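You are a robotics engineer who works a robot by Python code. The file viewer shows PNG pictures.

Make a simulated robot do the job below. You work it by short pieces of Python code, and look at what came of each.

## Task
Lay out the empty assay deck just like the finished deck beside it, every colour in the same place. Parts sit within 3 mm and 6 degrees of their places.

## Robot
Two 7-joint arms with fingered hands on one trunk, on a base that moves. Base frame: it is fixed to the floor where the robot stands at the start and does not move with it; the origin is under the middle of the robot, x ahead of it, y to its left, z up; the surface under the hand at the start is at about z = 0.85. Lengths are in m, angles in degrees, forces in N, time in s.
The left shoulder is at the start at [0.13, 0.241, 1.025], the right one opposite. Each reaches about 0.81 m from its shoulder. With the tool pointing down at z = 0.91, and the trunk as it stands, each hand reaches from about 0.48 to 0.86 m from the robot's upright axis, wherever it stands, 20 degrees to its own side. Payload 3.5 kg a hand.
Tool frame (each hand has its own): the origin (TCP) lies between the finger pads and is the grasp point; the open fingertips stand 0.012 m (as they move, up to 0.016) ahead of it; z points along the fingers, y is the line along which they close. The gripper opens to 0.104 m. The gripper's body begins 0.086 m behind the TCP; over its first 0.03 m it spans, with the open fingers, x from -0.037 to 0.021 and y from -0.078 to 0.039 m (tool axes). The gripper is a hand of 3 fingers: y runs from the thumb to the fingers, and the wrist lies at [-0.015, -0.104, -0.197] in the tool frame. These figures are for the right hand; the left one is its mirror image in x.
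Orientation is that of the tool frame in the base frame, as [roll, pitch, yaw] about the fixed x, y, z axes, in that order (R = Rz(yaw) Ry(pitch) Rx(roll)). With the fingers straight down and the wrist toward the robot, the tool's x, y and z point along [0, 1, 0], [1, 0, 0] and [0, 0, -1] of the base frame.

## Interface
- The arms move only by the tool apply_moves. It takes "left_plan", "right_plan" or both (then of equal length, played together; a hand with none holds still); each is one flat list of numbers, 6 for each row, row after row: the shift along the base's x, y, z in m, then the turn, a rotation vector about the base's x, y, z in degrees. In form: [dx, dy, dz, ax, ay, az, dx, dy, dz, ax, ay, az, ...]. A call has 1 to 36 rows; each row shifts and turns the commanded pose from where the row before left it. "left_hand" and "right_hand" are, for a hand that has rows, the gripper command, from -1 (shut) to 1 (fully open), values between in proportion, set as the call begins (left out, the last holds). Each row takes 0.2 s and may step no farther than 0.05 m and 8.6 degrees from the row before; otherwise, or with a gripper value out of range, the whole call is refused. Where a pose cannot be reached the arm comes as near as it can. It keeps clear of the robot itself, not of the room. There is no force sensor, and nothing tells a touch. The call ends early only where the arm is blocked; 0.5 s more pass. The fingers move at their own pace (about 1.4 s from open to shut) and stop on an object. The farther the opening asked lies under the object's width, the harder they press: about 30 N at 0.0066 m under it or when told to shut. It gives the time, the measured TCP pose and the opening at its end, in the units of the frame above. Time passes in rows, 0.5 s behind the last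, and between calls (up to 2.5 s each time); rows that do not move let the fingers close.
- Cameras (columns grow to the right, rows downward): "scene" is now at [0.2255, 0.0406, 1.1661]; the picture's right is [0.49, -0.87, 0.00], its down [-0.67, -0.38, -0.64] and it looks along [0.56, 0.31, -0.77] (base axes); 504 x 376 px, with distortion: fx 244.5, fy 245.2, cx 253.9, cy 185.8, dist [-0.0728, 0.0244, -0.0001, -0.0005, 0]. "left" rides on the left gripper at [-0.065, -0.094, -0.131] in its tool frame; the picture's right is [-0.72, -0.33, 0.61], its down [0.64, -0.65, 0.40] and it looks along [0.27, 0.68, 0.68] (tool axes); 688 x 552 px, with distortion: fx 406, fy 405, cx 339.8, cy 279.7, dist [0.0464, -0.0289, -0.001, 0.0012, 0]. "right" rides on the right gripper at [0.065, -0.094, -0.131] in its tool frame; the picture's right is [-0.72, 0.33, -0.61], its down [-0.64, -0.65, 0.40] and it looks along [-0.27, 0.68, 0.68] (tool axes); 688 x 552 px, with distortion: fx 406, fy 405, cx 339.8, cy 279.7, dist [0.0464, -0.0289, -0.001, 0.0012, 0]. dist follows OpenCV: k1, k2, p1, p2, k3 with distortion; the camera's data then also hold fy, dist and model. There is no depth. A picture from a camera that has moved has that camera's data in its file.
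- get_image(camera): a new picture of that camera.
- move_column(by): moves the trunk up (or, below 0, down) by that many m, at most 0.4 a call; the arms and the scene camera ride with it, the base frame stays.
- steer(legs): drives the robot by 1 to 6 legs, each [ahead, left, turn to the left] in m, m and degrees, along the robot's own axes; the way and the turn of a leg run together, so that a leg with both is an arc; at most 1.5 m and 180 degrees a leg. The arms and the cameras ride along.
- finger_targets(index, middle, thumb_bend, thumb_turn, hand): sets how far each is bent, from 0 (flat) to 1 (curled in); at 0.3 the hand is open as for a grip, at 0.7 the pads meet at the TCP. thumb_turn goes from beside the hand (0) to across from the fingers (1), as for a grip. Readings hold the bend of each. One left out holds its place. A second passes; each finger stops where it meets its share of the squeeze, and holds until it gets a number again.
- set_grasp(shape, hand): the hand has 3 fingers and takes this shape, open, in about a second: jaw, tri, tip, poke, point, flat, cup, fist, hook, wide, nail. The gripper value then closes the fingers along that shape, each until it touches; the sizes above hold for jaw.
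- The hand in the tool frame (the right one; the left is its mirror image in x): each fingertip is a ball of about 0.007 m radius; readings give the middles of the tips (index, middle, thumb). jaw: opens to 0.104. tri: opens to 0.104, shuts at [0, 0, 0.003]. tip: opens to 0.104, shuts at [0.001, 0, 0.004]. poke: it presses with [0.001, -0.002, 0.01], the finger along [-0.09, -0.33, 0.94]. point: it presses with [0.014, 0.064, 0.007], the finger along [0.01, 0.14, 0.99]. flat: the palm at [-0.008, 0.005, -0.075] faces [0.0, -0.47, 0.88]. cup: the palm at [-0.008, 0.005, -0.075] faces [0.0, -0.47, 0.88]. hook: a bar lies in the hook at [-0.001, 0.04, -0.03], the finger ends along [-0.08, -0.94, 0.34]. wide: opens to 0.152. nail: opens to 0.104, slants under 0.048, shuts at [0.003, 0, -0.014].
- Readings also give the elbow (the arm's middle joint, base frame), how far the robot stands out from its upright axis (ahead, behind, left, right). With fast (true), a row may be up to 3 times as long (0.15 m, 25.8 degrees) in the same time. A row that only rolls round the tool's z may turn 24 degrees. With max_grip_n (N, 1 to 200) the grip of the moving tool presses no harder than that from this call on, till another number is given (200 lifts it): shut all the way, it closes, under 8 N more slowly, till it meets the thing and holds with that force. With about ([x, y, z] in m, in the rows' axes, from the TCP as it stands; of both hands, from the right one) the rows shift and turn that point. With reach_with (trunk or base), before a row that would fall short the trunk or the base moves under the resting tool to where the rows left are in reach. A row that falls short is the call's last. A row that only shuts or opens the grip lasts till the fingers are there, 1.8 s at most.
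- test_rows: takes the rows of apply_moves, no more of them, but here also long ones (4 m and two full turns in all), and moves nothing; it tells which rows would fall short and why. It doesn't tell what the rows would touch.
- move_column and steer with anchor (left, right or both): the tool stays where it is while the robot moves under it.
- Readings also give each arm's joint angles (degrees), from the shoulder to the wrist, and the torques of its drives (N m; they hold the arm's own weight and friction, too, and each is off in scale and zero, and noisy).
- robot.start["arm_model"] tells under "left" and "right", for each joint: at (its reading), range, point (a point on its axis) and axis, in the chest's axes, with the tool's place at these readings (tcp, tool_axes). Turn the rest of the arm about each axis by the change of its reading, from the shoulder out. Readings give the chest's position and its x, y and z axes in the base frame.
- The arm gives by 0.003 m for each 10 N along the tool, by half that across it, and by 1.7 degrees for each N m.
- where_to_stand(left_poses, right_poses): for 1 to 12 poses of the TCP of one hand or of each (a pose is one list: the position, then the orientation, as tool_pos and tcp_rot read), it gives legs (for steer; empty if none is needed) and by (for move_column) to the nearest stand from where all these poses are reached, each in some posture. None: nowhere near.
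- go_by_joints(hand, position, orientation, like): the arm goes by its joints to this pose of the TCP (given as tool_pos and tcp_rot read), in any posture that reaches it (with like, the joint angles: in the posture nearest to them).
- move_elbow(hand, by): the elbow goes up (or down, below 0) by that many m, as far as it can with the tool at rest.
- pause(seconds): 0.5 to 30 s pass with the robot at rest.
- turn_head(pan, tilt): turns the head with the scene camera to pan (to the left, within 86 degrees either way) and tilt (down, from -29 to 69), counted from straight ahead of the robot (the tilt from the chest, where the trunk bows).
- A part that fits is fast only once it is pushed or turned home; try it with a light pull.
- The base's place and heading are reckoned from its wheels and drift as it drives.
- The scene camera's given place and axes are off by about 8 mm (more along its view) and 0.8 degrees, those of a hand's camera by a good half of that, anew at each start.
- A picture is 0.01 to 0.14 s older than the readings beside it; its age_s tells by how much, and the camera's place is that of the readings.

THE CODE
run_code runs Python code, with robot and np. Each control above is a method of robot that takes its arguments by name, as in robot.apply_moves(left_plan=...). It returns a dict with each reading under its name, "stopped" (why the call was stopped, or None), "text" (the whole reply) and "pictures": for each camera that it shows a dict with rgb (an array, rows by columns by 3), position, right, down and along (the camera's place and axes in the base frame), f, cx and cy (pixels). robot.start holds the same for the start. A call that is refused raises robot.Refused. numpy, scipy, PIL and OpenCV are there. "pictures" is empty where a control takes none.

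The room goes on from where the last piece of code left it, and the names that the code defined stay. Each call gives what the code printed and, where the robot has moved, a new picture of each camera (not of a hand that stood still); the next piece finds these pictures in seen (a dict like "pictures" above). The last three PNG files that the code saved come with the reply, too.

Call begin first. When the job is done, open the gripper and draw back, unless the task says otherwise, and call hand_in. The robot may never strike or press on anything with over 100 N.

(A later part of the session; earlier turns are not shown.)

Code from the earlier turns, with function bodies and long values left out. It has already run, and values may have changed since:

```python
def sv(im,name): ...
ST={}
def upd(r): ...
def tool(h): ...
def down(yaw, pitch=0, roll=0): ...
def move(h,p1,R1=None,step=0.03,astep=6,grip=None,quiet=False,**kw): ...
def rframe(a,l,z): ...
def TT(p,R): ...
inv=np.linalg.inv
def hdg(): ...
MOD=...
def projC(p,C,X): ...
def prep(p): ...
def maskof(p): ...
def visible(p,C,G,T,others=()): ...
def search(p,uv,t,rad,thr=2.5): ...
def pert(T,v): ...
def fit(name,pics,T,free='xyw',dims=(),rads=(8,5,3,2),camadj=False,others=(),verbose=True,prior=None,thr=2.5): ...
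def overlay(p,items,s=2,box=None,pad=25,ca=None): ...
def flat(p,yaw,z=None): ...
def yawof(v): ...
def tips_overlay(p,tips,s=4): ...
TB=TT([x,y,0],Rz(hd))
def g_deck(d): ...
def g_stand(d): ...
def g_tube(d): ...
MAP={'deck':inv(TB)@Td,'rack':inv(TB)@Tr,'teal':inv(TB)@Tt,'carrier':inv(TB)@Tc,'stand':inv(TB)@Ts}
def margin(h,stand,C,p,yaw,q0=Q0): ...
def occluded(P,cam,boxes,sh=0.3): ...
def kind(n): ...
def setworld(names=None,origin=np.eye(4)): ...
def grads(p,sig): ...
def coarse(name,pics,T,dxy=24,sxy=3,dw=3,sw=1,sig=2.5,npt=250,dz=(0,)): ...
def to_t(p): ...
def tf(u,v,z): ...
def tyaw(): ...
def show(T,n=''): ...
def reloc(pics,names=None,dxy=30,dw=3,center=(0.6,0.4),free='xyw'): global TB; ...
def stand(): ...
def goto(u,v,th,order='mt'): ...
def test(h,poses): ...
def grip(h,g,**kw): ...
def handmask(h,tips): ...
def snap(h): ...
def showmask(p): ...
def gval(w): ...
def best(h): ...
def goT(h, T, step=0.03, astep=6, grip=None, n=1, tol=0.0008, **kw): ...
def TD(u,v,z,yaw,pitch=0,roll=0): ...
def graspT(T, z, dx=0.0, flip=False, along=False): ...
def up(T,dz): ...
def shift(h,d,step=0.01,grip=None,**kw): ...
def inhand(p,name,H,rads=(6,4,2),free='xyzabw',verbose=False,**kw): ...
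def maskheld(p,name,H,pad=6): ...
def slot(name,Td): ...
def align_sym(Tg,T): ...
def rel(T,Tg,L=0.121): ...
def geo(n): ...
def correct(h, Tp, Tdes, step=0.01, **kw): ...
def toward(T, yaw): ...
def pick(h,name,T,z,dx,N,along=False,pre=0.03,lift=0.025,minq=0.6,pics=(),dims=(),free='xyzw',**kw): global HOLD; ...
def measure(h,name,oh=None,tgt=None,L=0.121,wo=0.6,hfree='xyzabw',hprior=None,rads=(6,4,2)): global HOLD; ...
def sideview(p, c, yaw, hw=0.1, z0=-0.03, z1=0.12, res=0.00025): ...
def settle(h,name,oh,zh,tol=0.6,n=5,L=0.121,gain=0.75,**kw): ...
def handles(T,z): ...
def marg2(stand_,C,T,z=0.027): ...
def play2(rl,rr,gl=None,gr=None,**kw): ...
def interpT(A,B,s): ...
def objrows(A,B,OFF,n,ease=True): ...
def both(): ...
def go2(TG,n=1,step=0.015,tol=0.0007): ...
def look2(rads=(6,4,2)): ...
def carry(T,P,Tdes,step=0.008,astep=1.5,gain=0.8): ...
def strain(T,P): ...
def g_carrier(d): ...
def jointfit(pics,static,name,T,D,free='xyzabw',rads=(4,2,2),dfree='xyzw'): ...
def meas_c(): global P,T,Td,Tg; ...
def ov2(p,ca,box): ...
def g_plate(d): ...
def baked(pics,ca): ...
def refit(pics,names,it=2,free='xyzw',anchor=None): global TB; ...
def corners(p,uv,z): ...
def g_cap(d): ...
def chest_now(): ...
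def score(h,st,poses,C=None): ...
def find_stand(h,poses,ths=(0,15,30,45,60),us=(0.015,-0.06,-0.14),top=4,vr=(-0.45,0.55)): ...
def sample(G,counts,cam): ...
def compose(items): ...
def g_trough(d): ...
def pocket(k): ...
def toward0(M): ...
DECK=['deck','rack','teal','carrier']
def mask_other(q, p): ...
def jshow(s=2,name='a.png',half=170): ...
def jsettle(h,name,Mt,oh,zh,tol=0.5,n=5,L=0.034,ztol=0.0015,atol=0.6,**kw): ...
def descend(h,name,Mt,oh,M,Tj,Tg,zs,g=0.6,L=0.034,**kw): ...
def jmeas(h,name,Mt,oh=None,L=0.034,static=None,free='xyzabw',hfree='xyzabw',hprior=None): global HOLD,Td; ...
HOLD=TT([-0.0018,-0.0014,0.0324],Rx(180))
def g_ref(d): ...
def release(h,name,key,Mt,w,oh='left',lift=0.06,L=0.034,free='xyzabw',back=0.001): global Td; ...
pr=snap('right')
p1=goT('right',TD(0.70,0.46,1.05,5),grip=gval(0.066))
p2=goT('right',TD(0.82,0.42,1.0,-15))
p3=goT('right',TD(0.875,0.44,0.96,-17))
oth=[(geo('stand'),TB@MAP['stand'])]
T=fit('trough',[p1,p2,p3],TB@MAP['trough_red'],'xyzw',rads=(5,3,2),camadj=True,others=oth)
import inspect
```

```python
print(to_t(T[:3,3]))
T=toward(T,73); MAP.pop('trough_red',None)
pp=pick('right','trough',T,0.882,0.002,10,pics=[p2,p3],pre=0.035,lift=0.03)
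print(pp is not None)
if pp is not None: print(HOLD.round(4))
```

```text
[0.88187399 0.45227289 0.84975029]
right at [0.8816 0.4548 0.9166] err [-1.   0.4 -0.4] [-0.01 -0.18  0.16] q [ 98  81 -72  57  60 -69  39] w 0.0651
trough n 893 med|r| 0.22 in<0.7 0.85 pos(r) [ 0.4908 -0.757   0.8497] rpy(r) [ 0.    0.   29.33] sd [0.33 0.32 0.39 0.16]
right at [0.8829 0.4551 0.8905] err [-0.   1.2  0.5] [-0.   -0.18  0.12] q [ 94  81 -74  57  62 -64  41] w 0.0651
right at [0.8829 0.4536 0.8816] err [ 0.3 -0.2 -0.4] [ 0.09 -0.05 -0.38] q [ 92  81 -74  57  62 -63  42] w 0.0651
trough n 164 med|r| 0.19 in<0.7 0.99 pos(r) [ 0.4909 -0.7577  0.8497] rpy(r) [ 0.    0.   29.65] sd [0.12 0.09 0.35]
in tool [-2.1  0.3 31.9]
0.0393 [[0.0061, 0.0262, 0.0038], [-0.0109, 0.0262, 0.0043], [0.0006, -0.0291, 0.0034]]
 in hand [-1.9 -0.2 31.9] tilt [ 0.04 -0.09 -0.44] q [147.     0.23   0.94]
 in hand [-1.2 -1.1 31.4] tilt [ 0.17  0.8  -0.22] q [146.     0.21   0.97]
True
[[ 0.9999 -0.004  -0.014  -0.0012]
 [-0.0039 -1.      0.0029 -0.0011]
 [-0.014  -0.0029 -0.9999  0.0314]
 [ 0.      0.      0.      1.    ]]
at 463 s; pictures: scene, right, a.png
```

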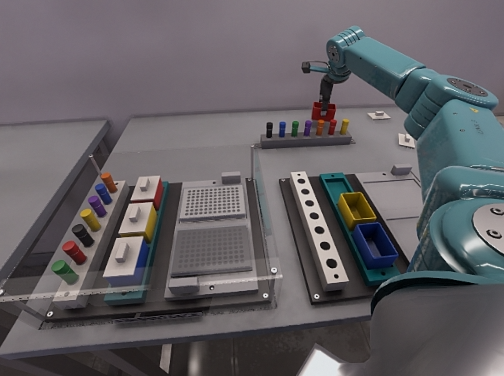

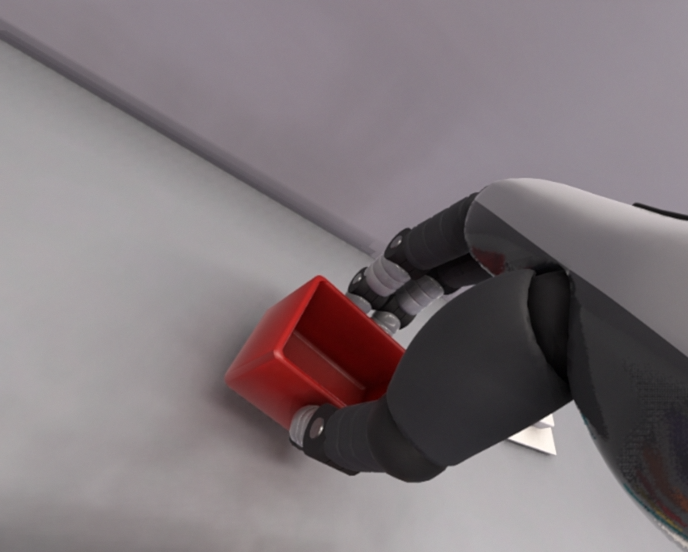

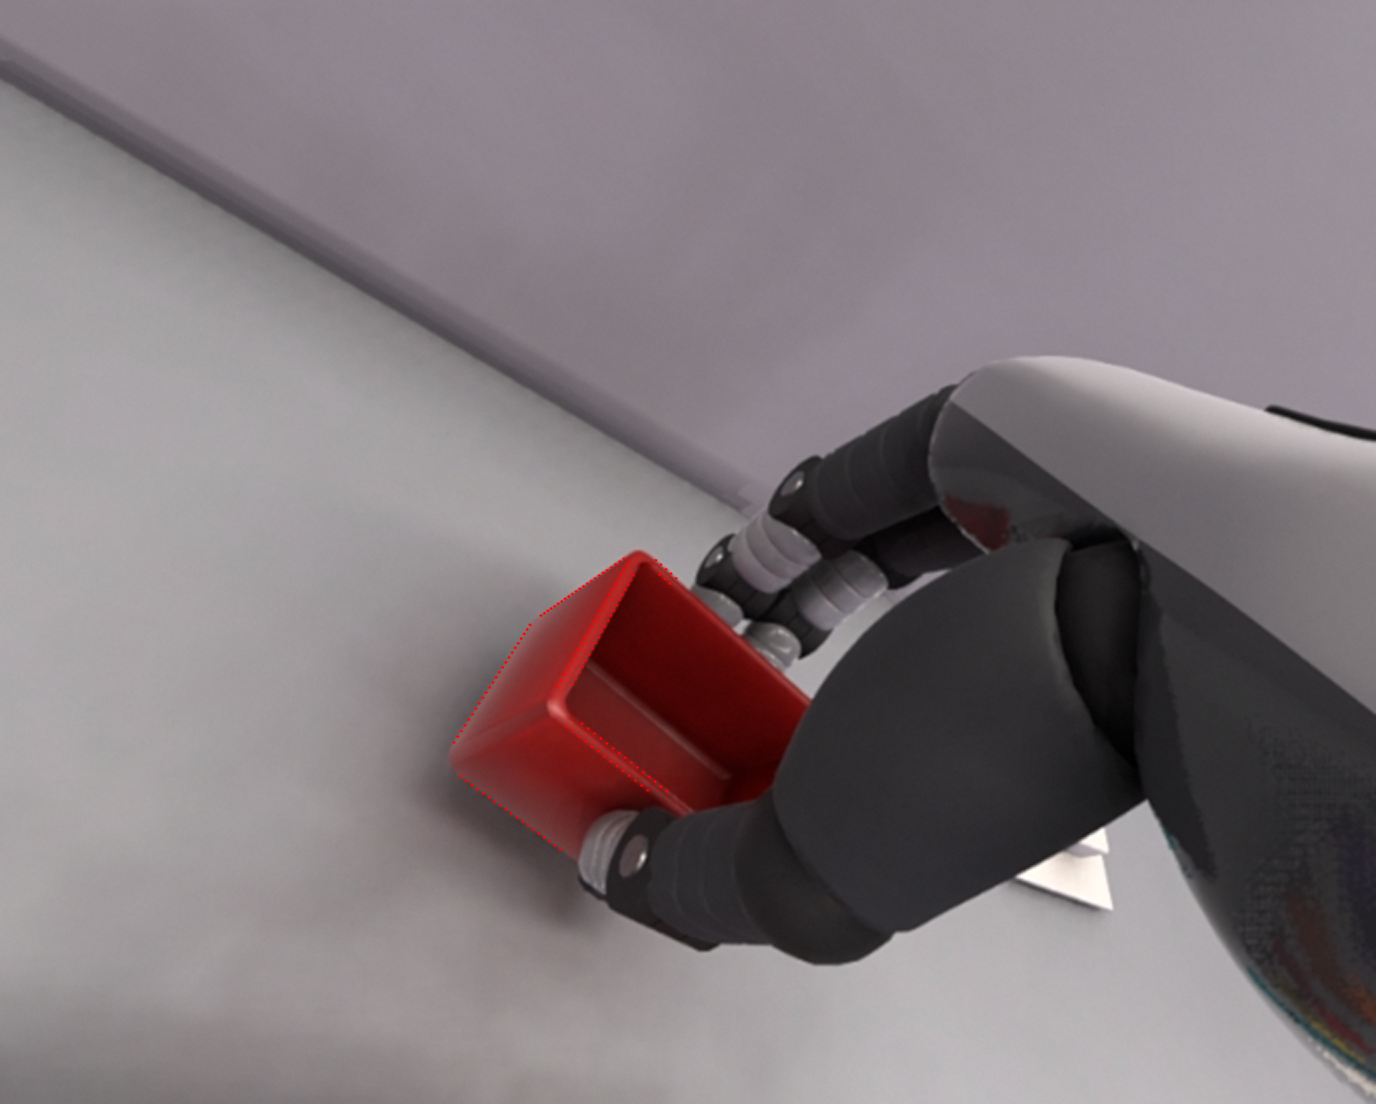

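```python
shift('right',[0,0,0.085],0.015)
Pk=MAP['deck']@pocket(1); print(Pk[:3,3])
poses=[(Pk[0,3],Pk[1,3],0.90,90),(Pk[0,3],Pk[1,3],0.98,90)]
o=find_stand('right',poses,ths=(0,8,15,30,45),top=12)
for st in [(-0.11,0.47,8),(-0.06,0.47,8),(0,0.47,8),(0,0.16,45),(0,0.3,30)]: print(st,score('right',st,poses))
print(stand(), ST['stands out'], rframe(tool('right')[0]) if 1 else '')
```

```text
[0.5535795  0.51690025 0.8690014 ]
[(38, 0.015, 0.22, 30), (38, 0.015, 0.12, 45), (37, 0.015, 0.17, 45), (37, 0.015, 0.07, 45), (37, -0.06, 0.57, 45), (37, -0.06, 0.42, 45), (37, -0.06, 0.17, 45), (36, 0.015, 0.27, 45), (36, 0.015, 0.27, 30), (36, 0.015, 0.22, 45), (36, -0.06, 0.47, 45), (36, -0.06, 0.37, 45)]
(-0.11, 0.47, 8) 18.958135331626544
(-0.06, 0.47, 8) 31.38073975727484
(0, 0.47, 8) 32.89699685127805
(0, 0.16, 45) 37.22879017111484
(0, 0.3, 30) 35.607048974136816
Traceback (most recent call last):
  File "code88", line 6, in <module>
    print(stand(), ST['stands out'], rframe(tool('right')[0]) if 1 else '')
                                     ~~~~~~^^^^^^^^^^^^^^^^^^
TypeError: rframe() missing 2 required positional arguments: 'l' and 'z'
at 465 s; pictures: scene, right
```

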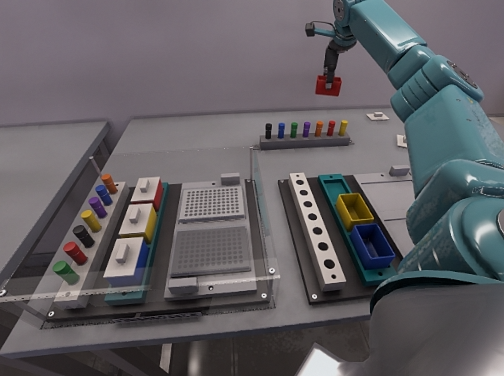

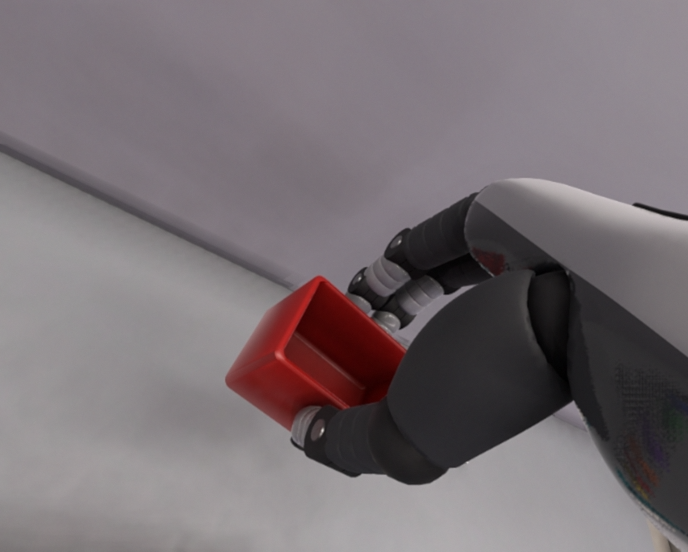

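```python
Tt=TD(0.70,0.50,1.0,0); move('right',Tt[:3,3],Tt[:3,:3],step=0.025,astep=4)
goto(-0.005,0.16,45)
Tt=TD(0.58,0.40,1.0,70)
print(test('right',Tt) if False else '')
move('right',Tt[:3,3],Tt[:3,:3],step=0.025,astep=5)
p=snap('right'); HOLD=inhand(p,'trough',HOLD,rads=(6,4,2))
pm=maskheld(p,'trough',HOLD)
reloc([pm]); print(stand())
sv(overlay(p,[('world',TB),('trough',p['T']@HOLD)],2),'a.png')
```

```text
right err [0.7 1.7 0.9] [-0.18 -0.13 -0.05] q [101.5, 106.9, -64.2, 110.9, 72.0, -86.0, 45.5] w 0.038
stand [-0.005  0.155 45.351] out [0.529, 0.24, 0.586, 0.658]

right err [-0.8  0.3  0.5] [-0.05 -0.3  -0.15] q [102.4, 53.5, -63.9, 101.6, 79.4, -80.0, 22.1] w 0.0377
 in hand [-1.5 -0.8 31.6] tilt [0.09 0.51 0.1 ] q [146.     0.22   0.97]
reloc shift [  0.9 -12.1   0. ] -0.03 q [1436.      0.41    0.78]
[-0.00363182  0.16677321 45.37807945]
at 474 s; pictures: scene, right, left, a.png
```

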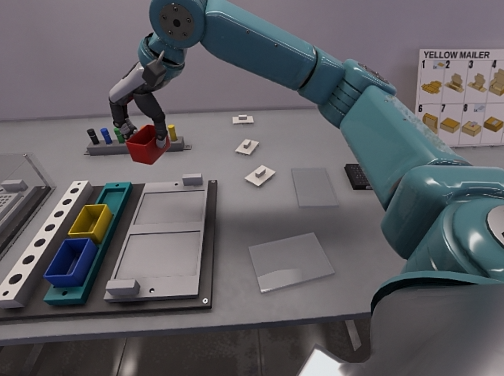

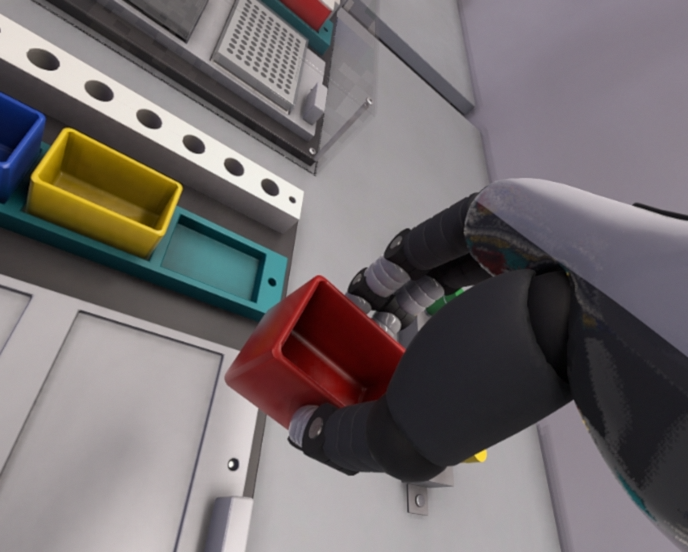

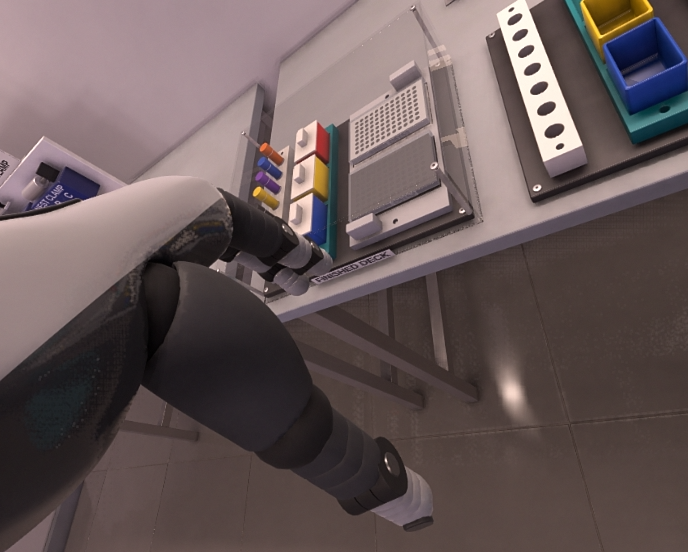

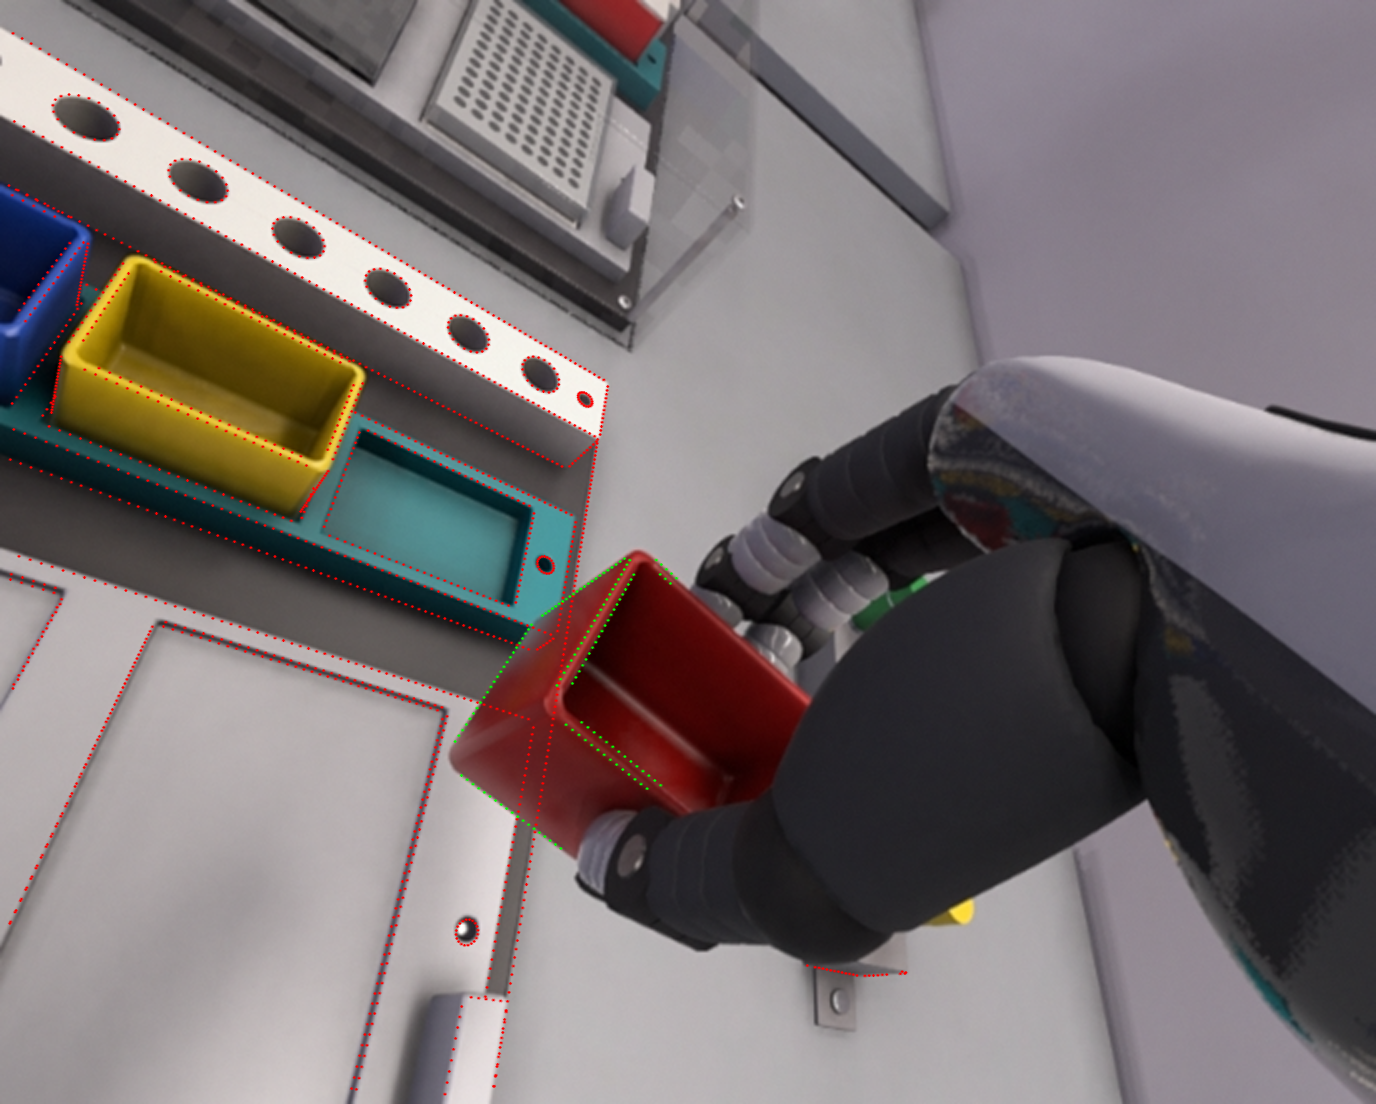

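```python
for Tt in (TD(0.18,0.62,1.05,10),TD(0.24,0.58,0.99,-5,0)):
    move('left',Tt[:3,3],Tt[:3,:3],step=0.03,astep=6)
Td=TB@MAP['deck']; Mt=pocket(1)
p2=goT('right',up(align_sym(Td@Mt,TD(0,0,0,90)@HOLD),0.06)@inv(HOLD),step=0.02)
M,Tj,Tg=jsettle('right','trough',Mt,'left',0.035,n=2,tol=1.2,ztol=0.003)
jshow()
```

```text
left err [-0.5  0.4 -1.1] [0.15 0.16 0.18] q [140.6, 62.9, -94.1, 125.7, 101.2, -71.0, 31.5] w 0.0981
left err [ 0.2 -2.6 -3.6] [-0.16 -0.42 -0.22] q [129.0, 53.0, -95.5, 124.7, 95.5, -58.6, 24.9] w 0.0981
right at [0.5513 0.5174 0.9592] err [-0.5 -0.4 -1.4] [-0.04  0.17  0.48] q [100  36 -66  82  83 -73  -1] w 0.0353
 in hand [-1.5 -0.9 31.7] tilt [-0.02  0.26 -0.66] q [150.     0.36   0.84]
[3627.      0.28    0.86] rel mid [ 0.06  1.99 59.9 ] ends [ 0.04  3.07 59.84] [ 0.08  0.91 59.97] rpy [-0.    0.11  1.82]
 in hand [-1.4 -0.9 31.6] tilt [ 0.26  0.44 -0.6 ] q [150.     0.33   0.87]
[3549.      0.28    0.84] rel mid [-0.34  0.69 34.67] ends [-0.34  0.31 34.97] [-0.33  1.07 34.36] rpy [ 0.41 -0.51 -0.64]
at 480 s; pictures: scene, right, left, a.png
```

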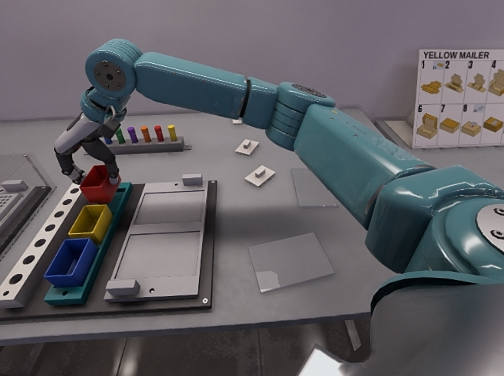

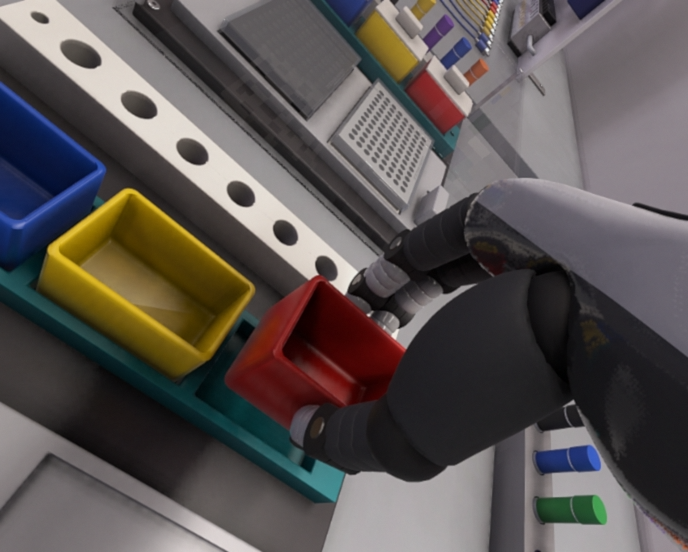

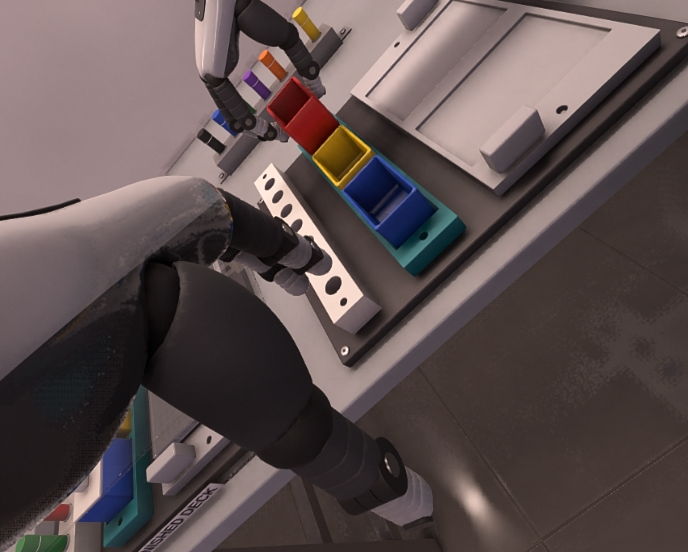

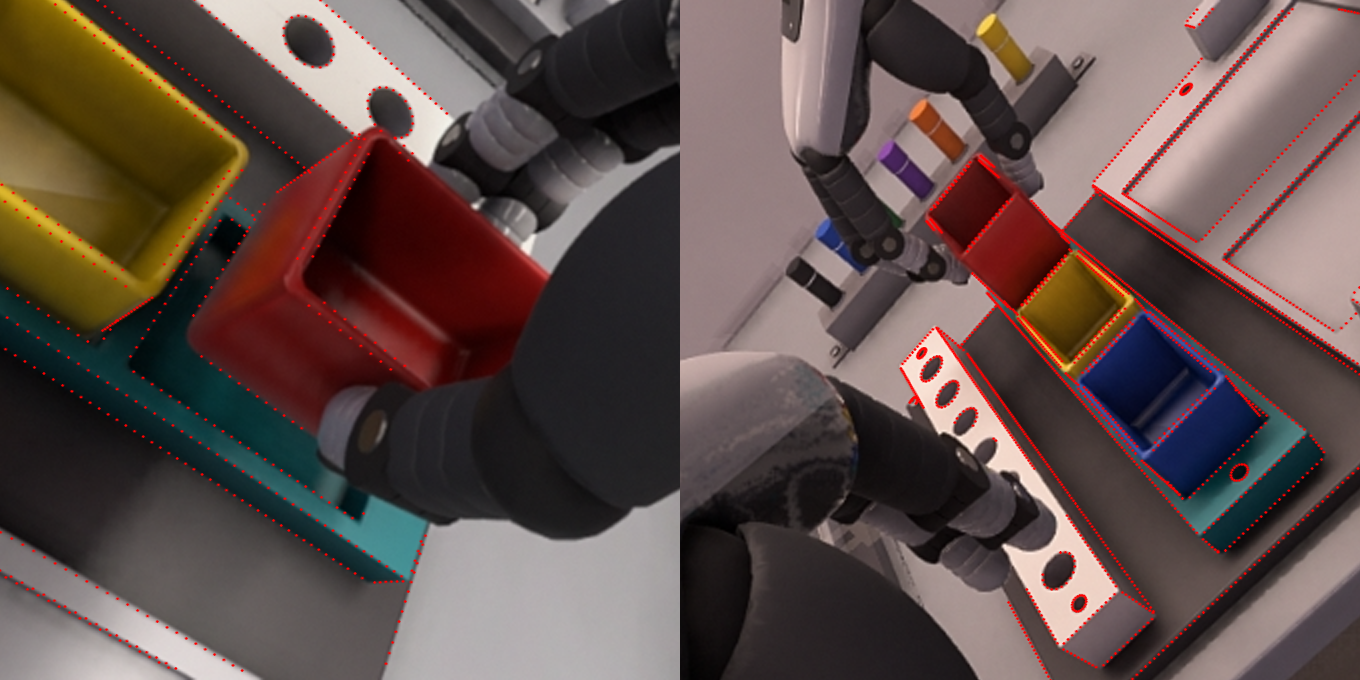

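```python
M,Tj,Tg=jsettle('right','trough',Mt,'left',0.013,tol=0.6)
M,Tj,Tg,ok=descend('right','trough',Mt,'left',M,Tj,Tg,[0.007,0.002,-0.0005])
print(ok,ST['right_grip_width']); jshow()
```

```text
in hand [-1.3 -1.1 31.6] tilt [ 0.39  0.51 -0.58] q [150.     0.28   0.85]
[3544.      0.27    0.84] rel mid [-0.33  0.66 34.67] ends [-0.33  0.3  34.97] [-0.33  1.02 34.37] rpy [ 0.37 -0.5  -0.61]
 in hand [-1.3 -1.2 31.5] tilt [ 0.52  0.55 -0.35] q [150.     0.22   0.85]
[3378.      0.28    0.83] rel mid [-0.69  0.76 11.95] ends [-0.69  0.33 11.84] [-0.68  1.19 12.06] rpy [ 0.58  0.19 -0.73]
 in hand [-1.3 -1.2 31.5] tilt [ 0.61  0.53 -0.25] q [150.     0.21   0.83]
[3412.      0.28    0.83] rel mid [ 0.54 -0.05 13.63] ends [ 0.54 -0.17 13.66] [ 0.54  0.08 13.59] rpy [-0.21 -0.06 -0.21]
 in hand [-1.2 -1.2 31.5] tilt [ 0.51  0.75 -0.26] q [105.     0.36   0.83]
[3061.      0.29    0.79] rel mid [ 0.59 -1.05  6.78] ends [ 0.59 -1.29  7.26] [ 0.6 -0.8  6.3] rpy [ 0.1  -0.81 -0.41]
 in hand [-1.  -1.2 31.5] tilt [ 0.5   0.73 -0.2 ] q [103.     0.32   0.94]
[3244.      0.28    0.83] rel mid [0.25 0.93 1.56] ends [0.25 0.81 1.71] [0.25 1.04 1.41] rpy [-0.18 -0.25 -0.19]
 in hand [-1.  -1.1 31.4] tilt [ 0.51  0.84 -0.11] q [102.     0.38   0.87]
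[3226.      0.28    0.83] rel mid [-0.22 -0.42 -0.48] ends [-0.23 -0.79 -0.22] [-0.22 -0.04 -0.75] rpy [-0.39 -0.44 -0.63]
True 0.0372
at 484 s; pictures: scene, right, a.png
```

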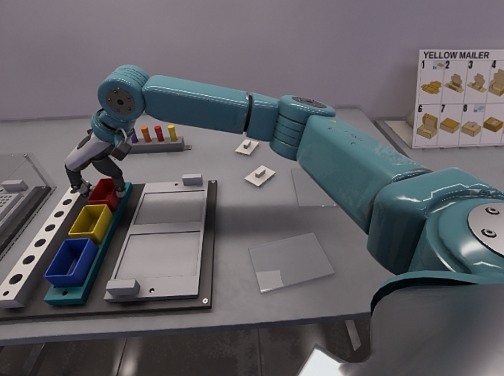

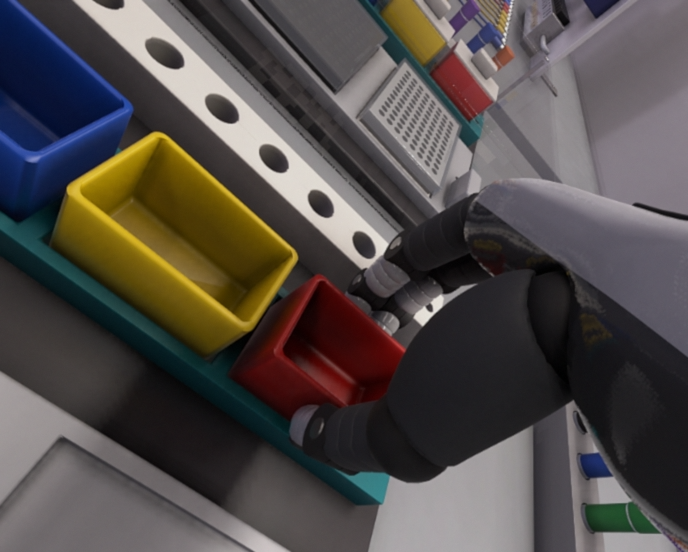

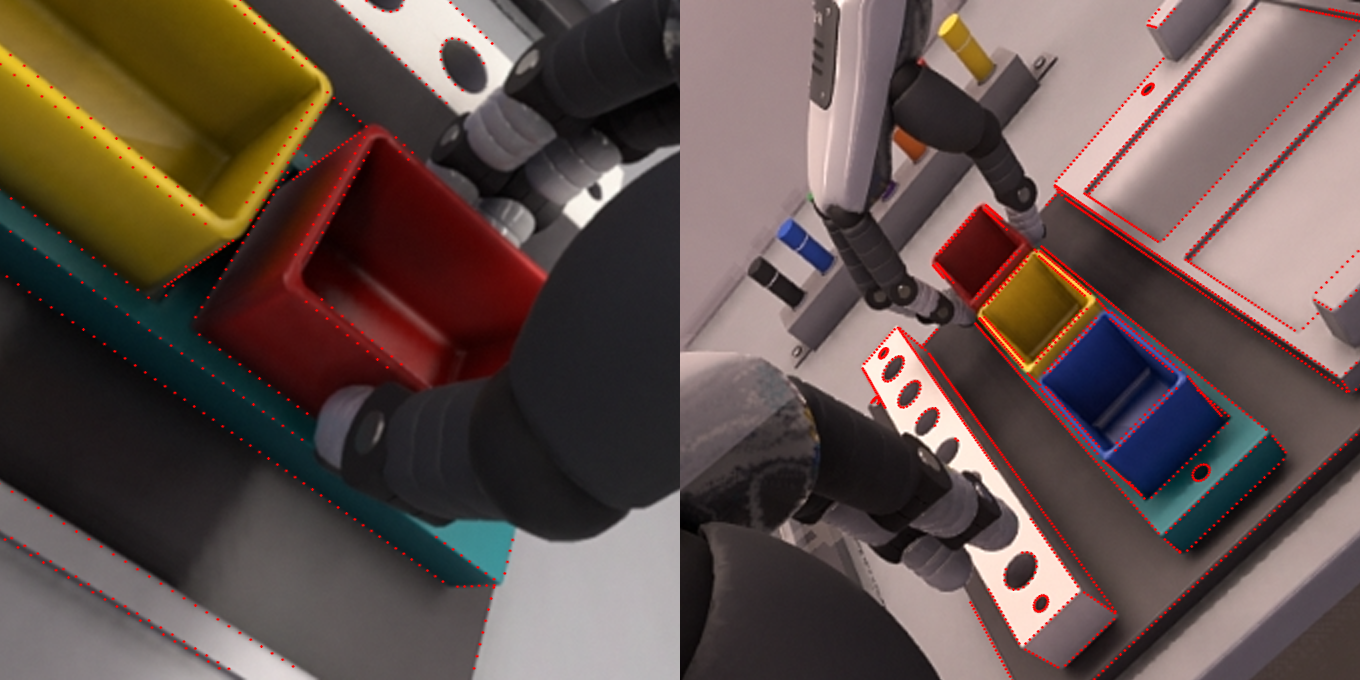

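```python
release('right','trough','trough_red',Mt,0.06,back=0)
print(DECK, MAP['trough_red'][:3,3])
for k in ('cap_0','cap_1','cap_2'):
    C=MAP[k]; yw=yawof(C[:3,0]); print(k,C[:3,3].round(4),round(yw,1))
    for y in (yw+90,):
        print(y,score('right',stand(),[(C[0,3],C[1,3],0.865,y),(C[0,3],C[1,3],0.95,y)]))
print(MOD['cap'][1], MOD['trough'][1])
```

```text
released [3637.      0.27    0.87] rel mid [-0.15  0.47  0.14] ends [-0.15  0.34  0.33] [-0.15  0.6  -0.05] rpy [ 0.71 -0.33 -0.22]
['deck', 'rack', 'teal', 'carrier', 'trough_blue', 'trough_yellow', 'trough_red'] [0.5537266  0.51643424 0.86914198]
cap_0 [0.637  0.1945 0.8546] -44.4
45.6293356781072 21.996605988920905
cap_1 [0.7638 0.219  0.8558] -28.5
61.52525964809096 41.43269244088863
cap_2 [0.9251 0.2251 0.8561] -88.3
1.7278677432207843 -1
{'L': np.float64(67.72639121773094), 'W': np.float64(43.887976066835435), 'ka': np.float64(26.260918659042243), 'kb': np.float64(10.622084265267251), 'kh': np.float64(12.985982918720852)} {'L': np.float64(67.2409787685297), 'W': np.float64(43.311235955959994), 'H': np.float64(41.30634262875978), 't': np.float64(2.28099248887491), 'Lb': np.float64(68.08103684076289), 'Wb': np.float64(44.0161414344304), 'rc': np.float64(4.514913071109687)}
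at 487 s; pictures: scene, right, a.png
```

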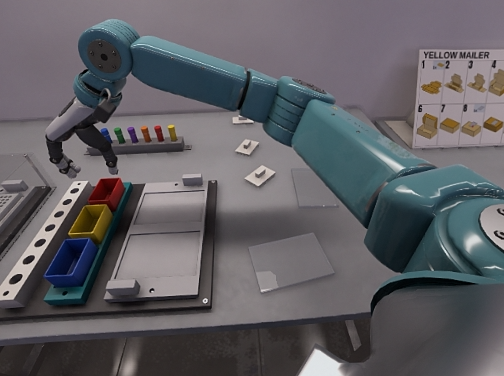

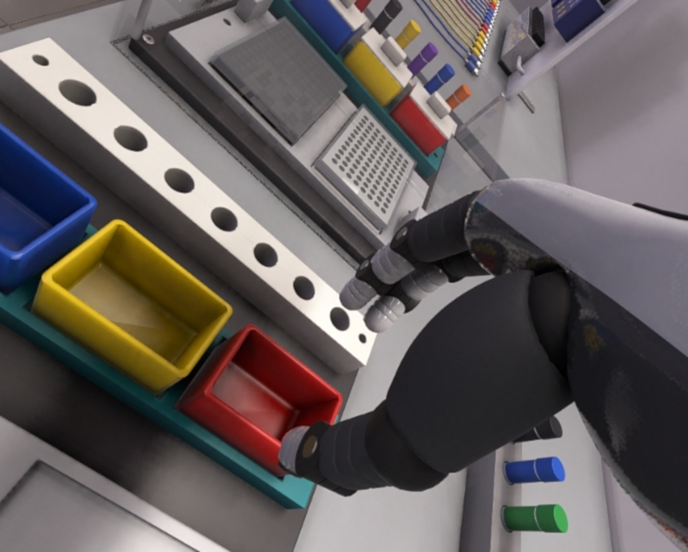

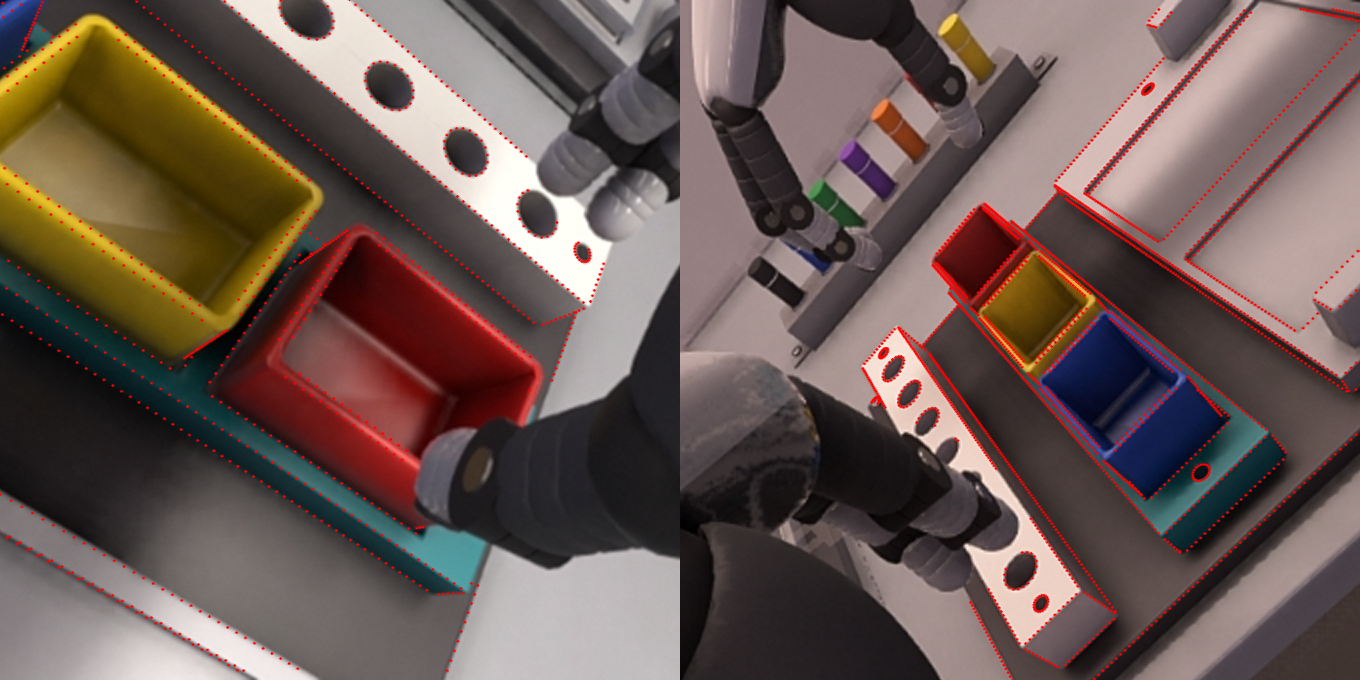

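```python
shift('right',[0,0,0.03],0.02)
C=MAP['cap_1']; T=TB@C; T=toward(T,-28.5+180)
G=graspT(T,0.867,0.0025); print(yawof(G[:3,1])-tyaw(), yawof(G[:3,0])-tyaw())
Tt=up(G,0.12); move('right',Tt[:3,3],Tt[:3,:3],step=0.03,astep=5,grip=gval(0.035))
p1=snap('right')
p2=goT('right',up(G,0.06),step=0.02)
print(ST['right_fingertips'])
T1=fit('cap',[p1,p2],T,'xyzw',rads=(8,6,4,2),camadj=True)
sv(overlay(p2,[('cap',T1)],2),'a.png')
```

```text
61.525259648090916 151.52525964809092
right err [-1.1 -0.2  1.9] [0.44 0.07 0.15] q [98.5, 72.8, -59.8, 75.1, 91.7, -77.2, -15.3] w 0.0362
right at [0.7619 0.2212 0.9246] err [ 0.1  1.  -2.4] [-0.37 -0.03  0.06] q [ 89  75 -61  78  93 -67 -16] w 0.0362
[[0.0054, 0.0246, 0.0035], [-0.0108, 0.0243, 0.0037], [-0.0001, -0.0247, 0.0031]]
cap n 210 med|r| 0.08 in<0.7 0.95 pos(r) [ 0.5774 -0.5089  0.8553] rpy(r) [  0.     0.   106.02] sd [0.45 0.43 0.73 0.25]
at 492 s; pictures: scene, right, a.png
```

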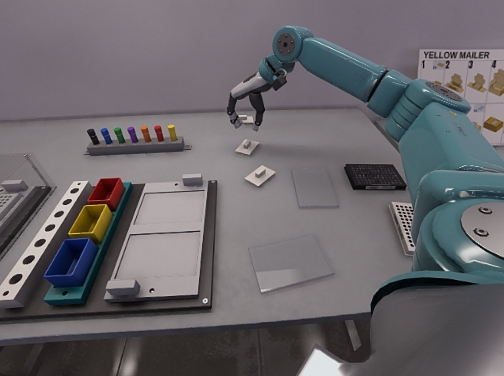

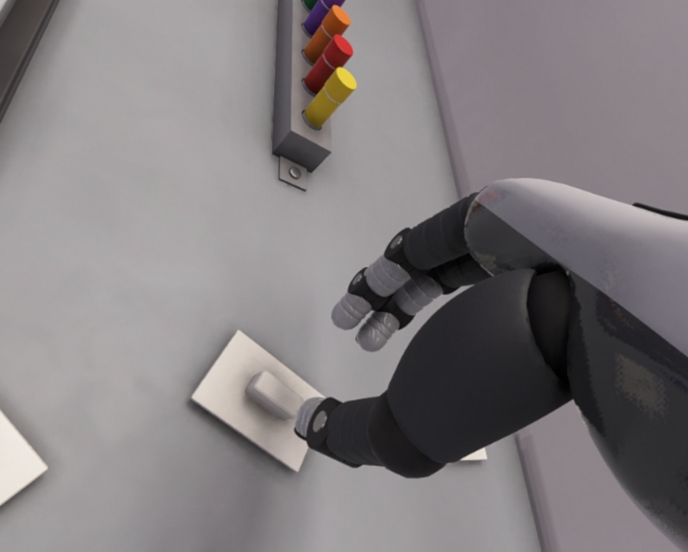

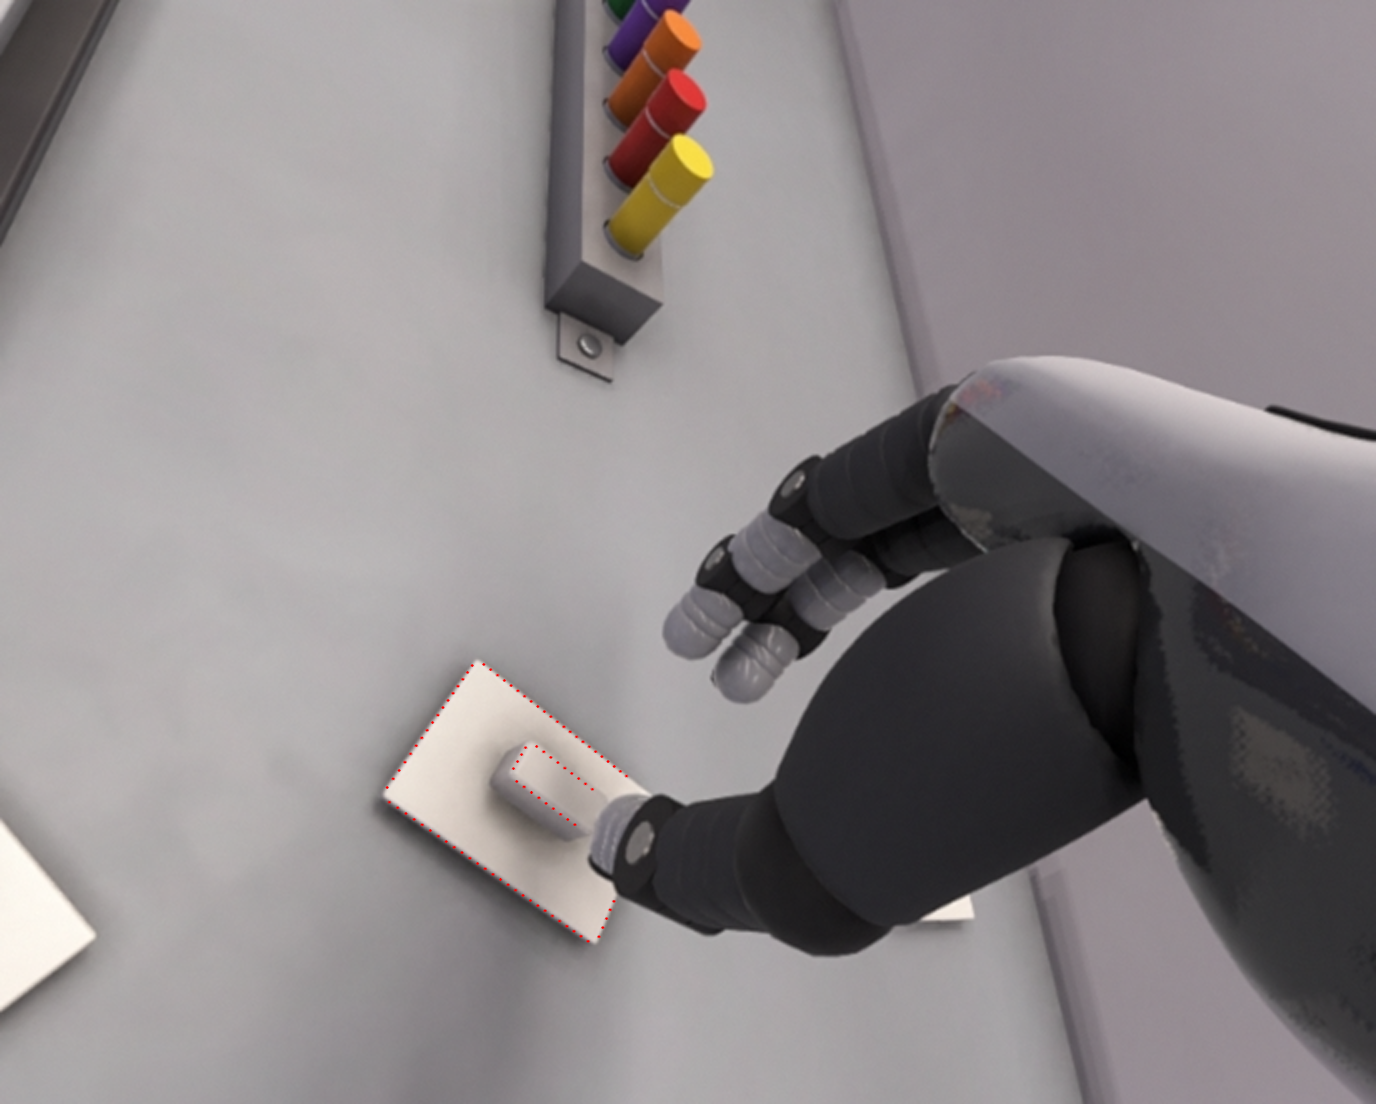

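```python
MAP.pop('cap_1',None)
pp=pick('right','cap',T1,0.8673,0.0025,8,pics=[p1,p2],pre=0.025,lift=0.03)
print(pp is not None, ST['right_fingertips'])
```

```text
right at [0.7626 0.221  0.8918] err [ 0.7 -0.5 -0.5] [ 0.03  0.01 -0.35] q [ 84  76 -62  80  93 -62 -16] w 0.0362
cap n 289 med|r| 0.11 in<0.7 0.93 pos(r) [ 0.5776 -0.5089  0.8556] rpy(r) [  0.     0.   106.01] sd [0.37 0.36 0.59 0.21]
right at [0.7622 0.2217 0.8758] err [0.1 0.1 0.5] [0.16 0.02 0.19] q [ 82  76 -63  79  94 -59 -17] w 0.0362
right at [0.7618 0.2207 0.8672] err [-0.1 -1.  -0.1] [-0.25 -0.07 -0.19] q [ 81  76 -63  79  94 -58 -17] w 0.0362
cap n 60 med|r| 0.24 in<0.7 0.73 pos(r) [ 0.577  -0.5088  0.8556] rpy(r) [  0.     0.   105.82] sd [0.16 0.21 0.52]
in tool [-2.   0.5 11.6]
0.0281 [[0.0056, 0.0196, 0.0047], [-0.0111, 0.0211, 0.0038], [0.0005, -0.0241, 0.0028]]
 in hand [-2.  -2.9 11.6] tilt [-0.22  0.14  0.71] q [53.    0.27  0.75]
 in hand [-2.2 -1.2 13.2] tilt [ 0.23 -1.35  0.12] q [53.    0.14  0.87]
True [[0.0049, 0.0189, 0.0045], [-0.0115, 0.0221, 0.0043], [0.0001, -0.0237, 0.0038]]
at 498 s; pictures: scene, right, a.png
```

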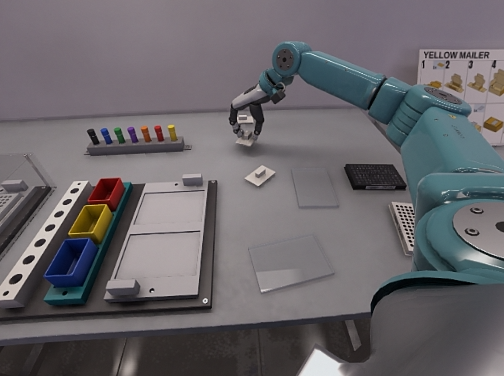

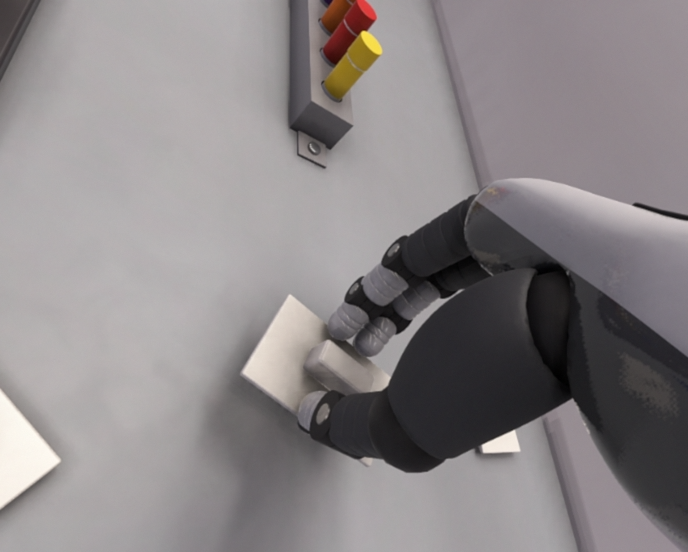

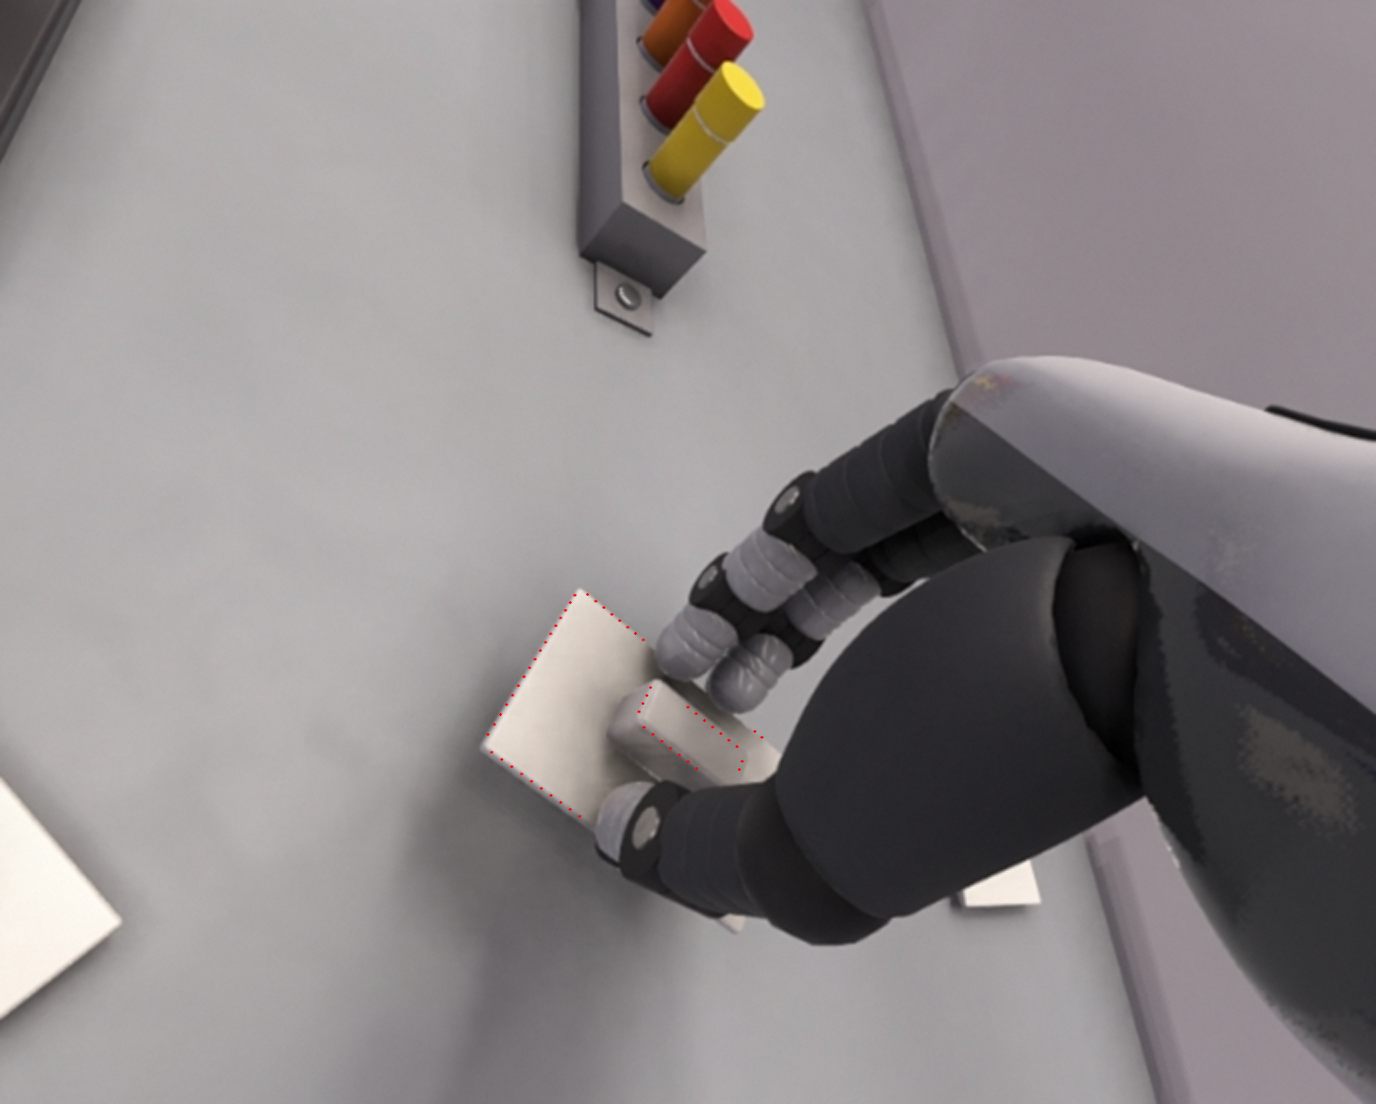

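```python
p=snap('right'); print(ST['right_fingertips'],ST['right_grip_width'])
from PIL import Image
im=p['rgb'][270:480,220:430]
Image.fromarray(im).resize((1050,1050),Image.BICUBIC).save('a.png')
s=robot.get_image(camera='scene')['pictures']['scene']['rgb']
Image.fromarray(s[90:190,200:300]).resize((900,900),Image.BICUBIC).save('b.png')
```

```text
[[0.0049, 0.0189, 0.0045], [-0.0115, 0.0221, 0.0043], [0.0001, -0.0237, 0.0038]] 0.0268
at 498 s; pictures: a.png, b.png
```

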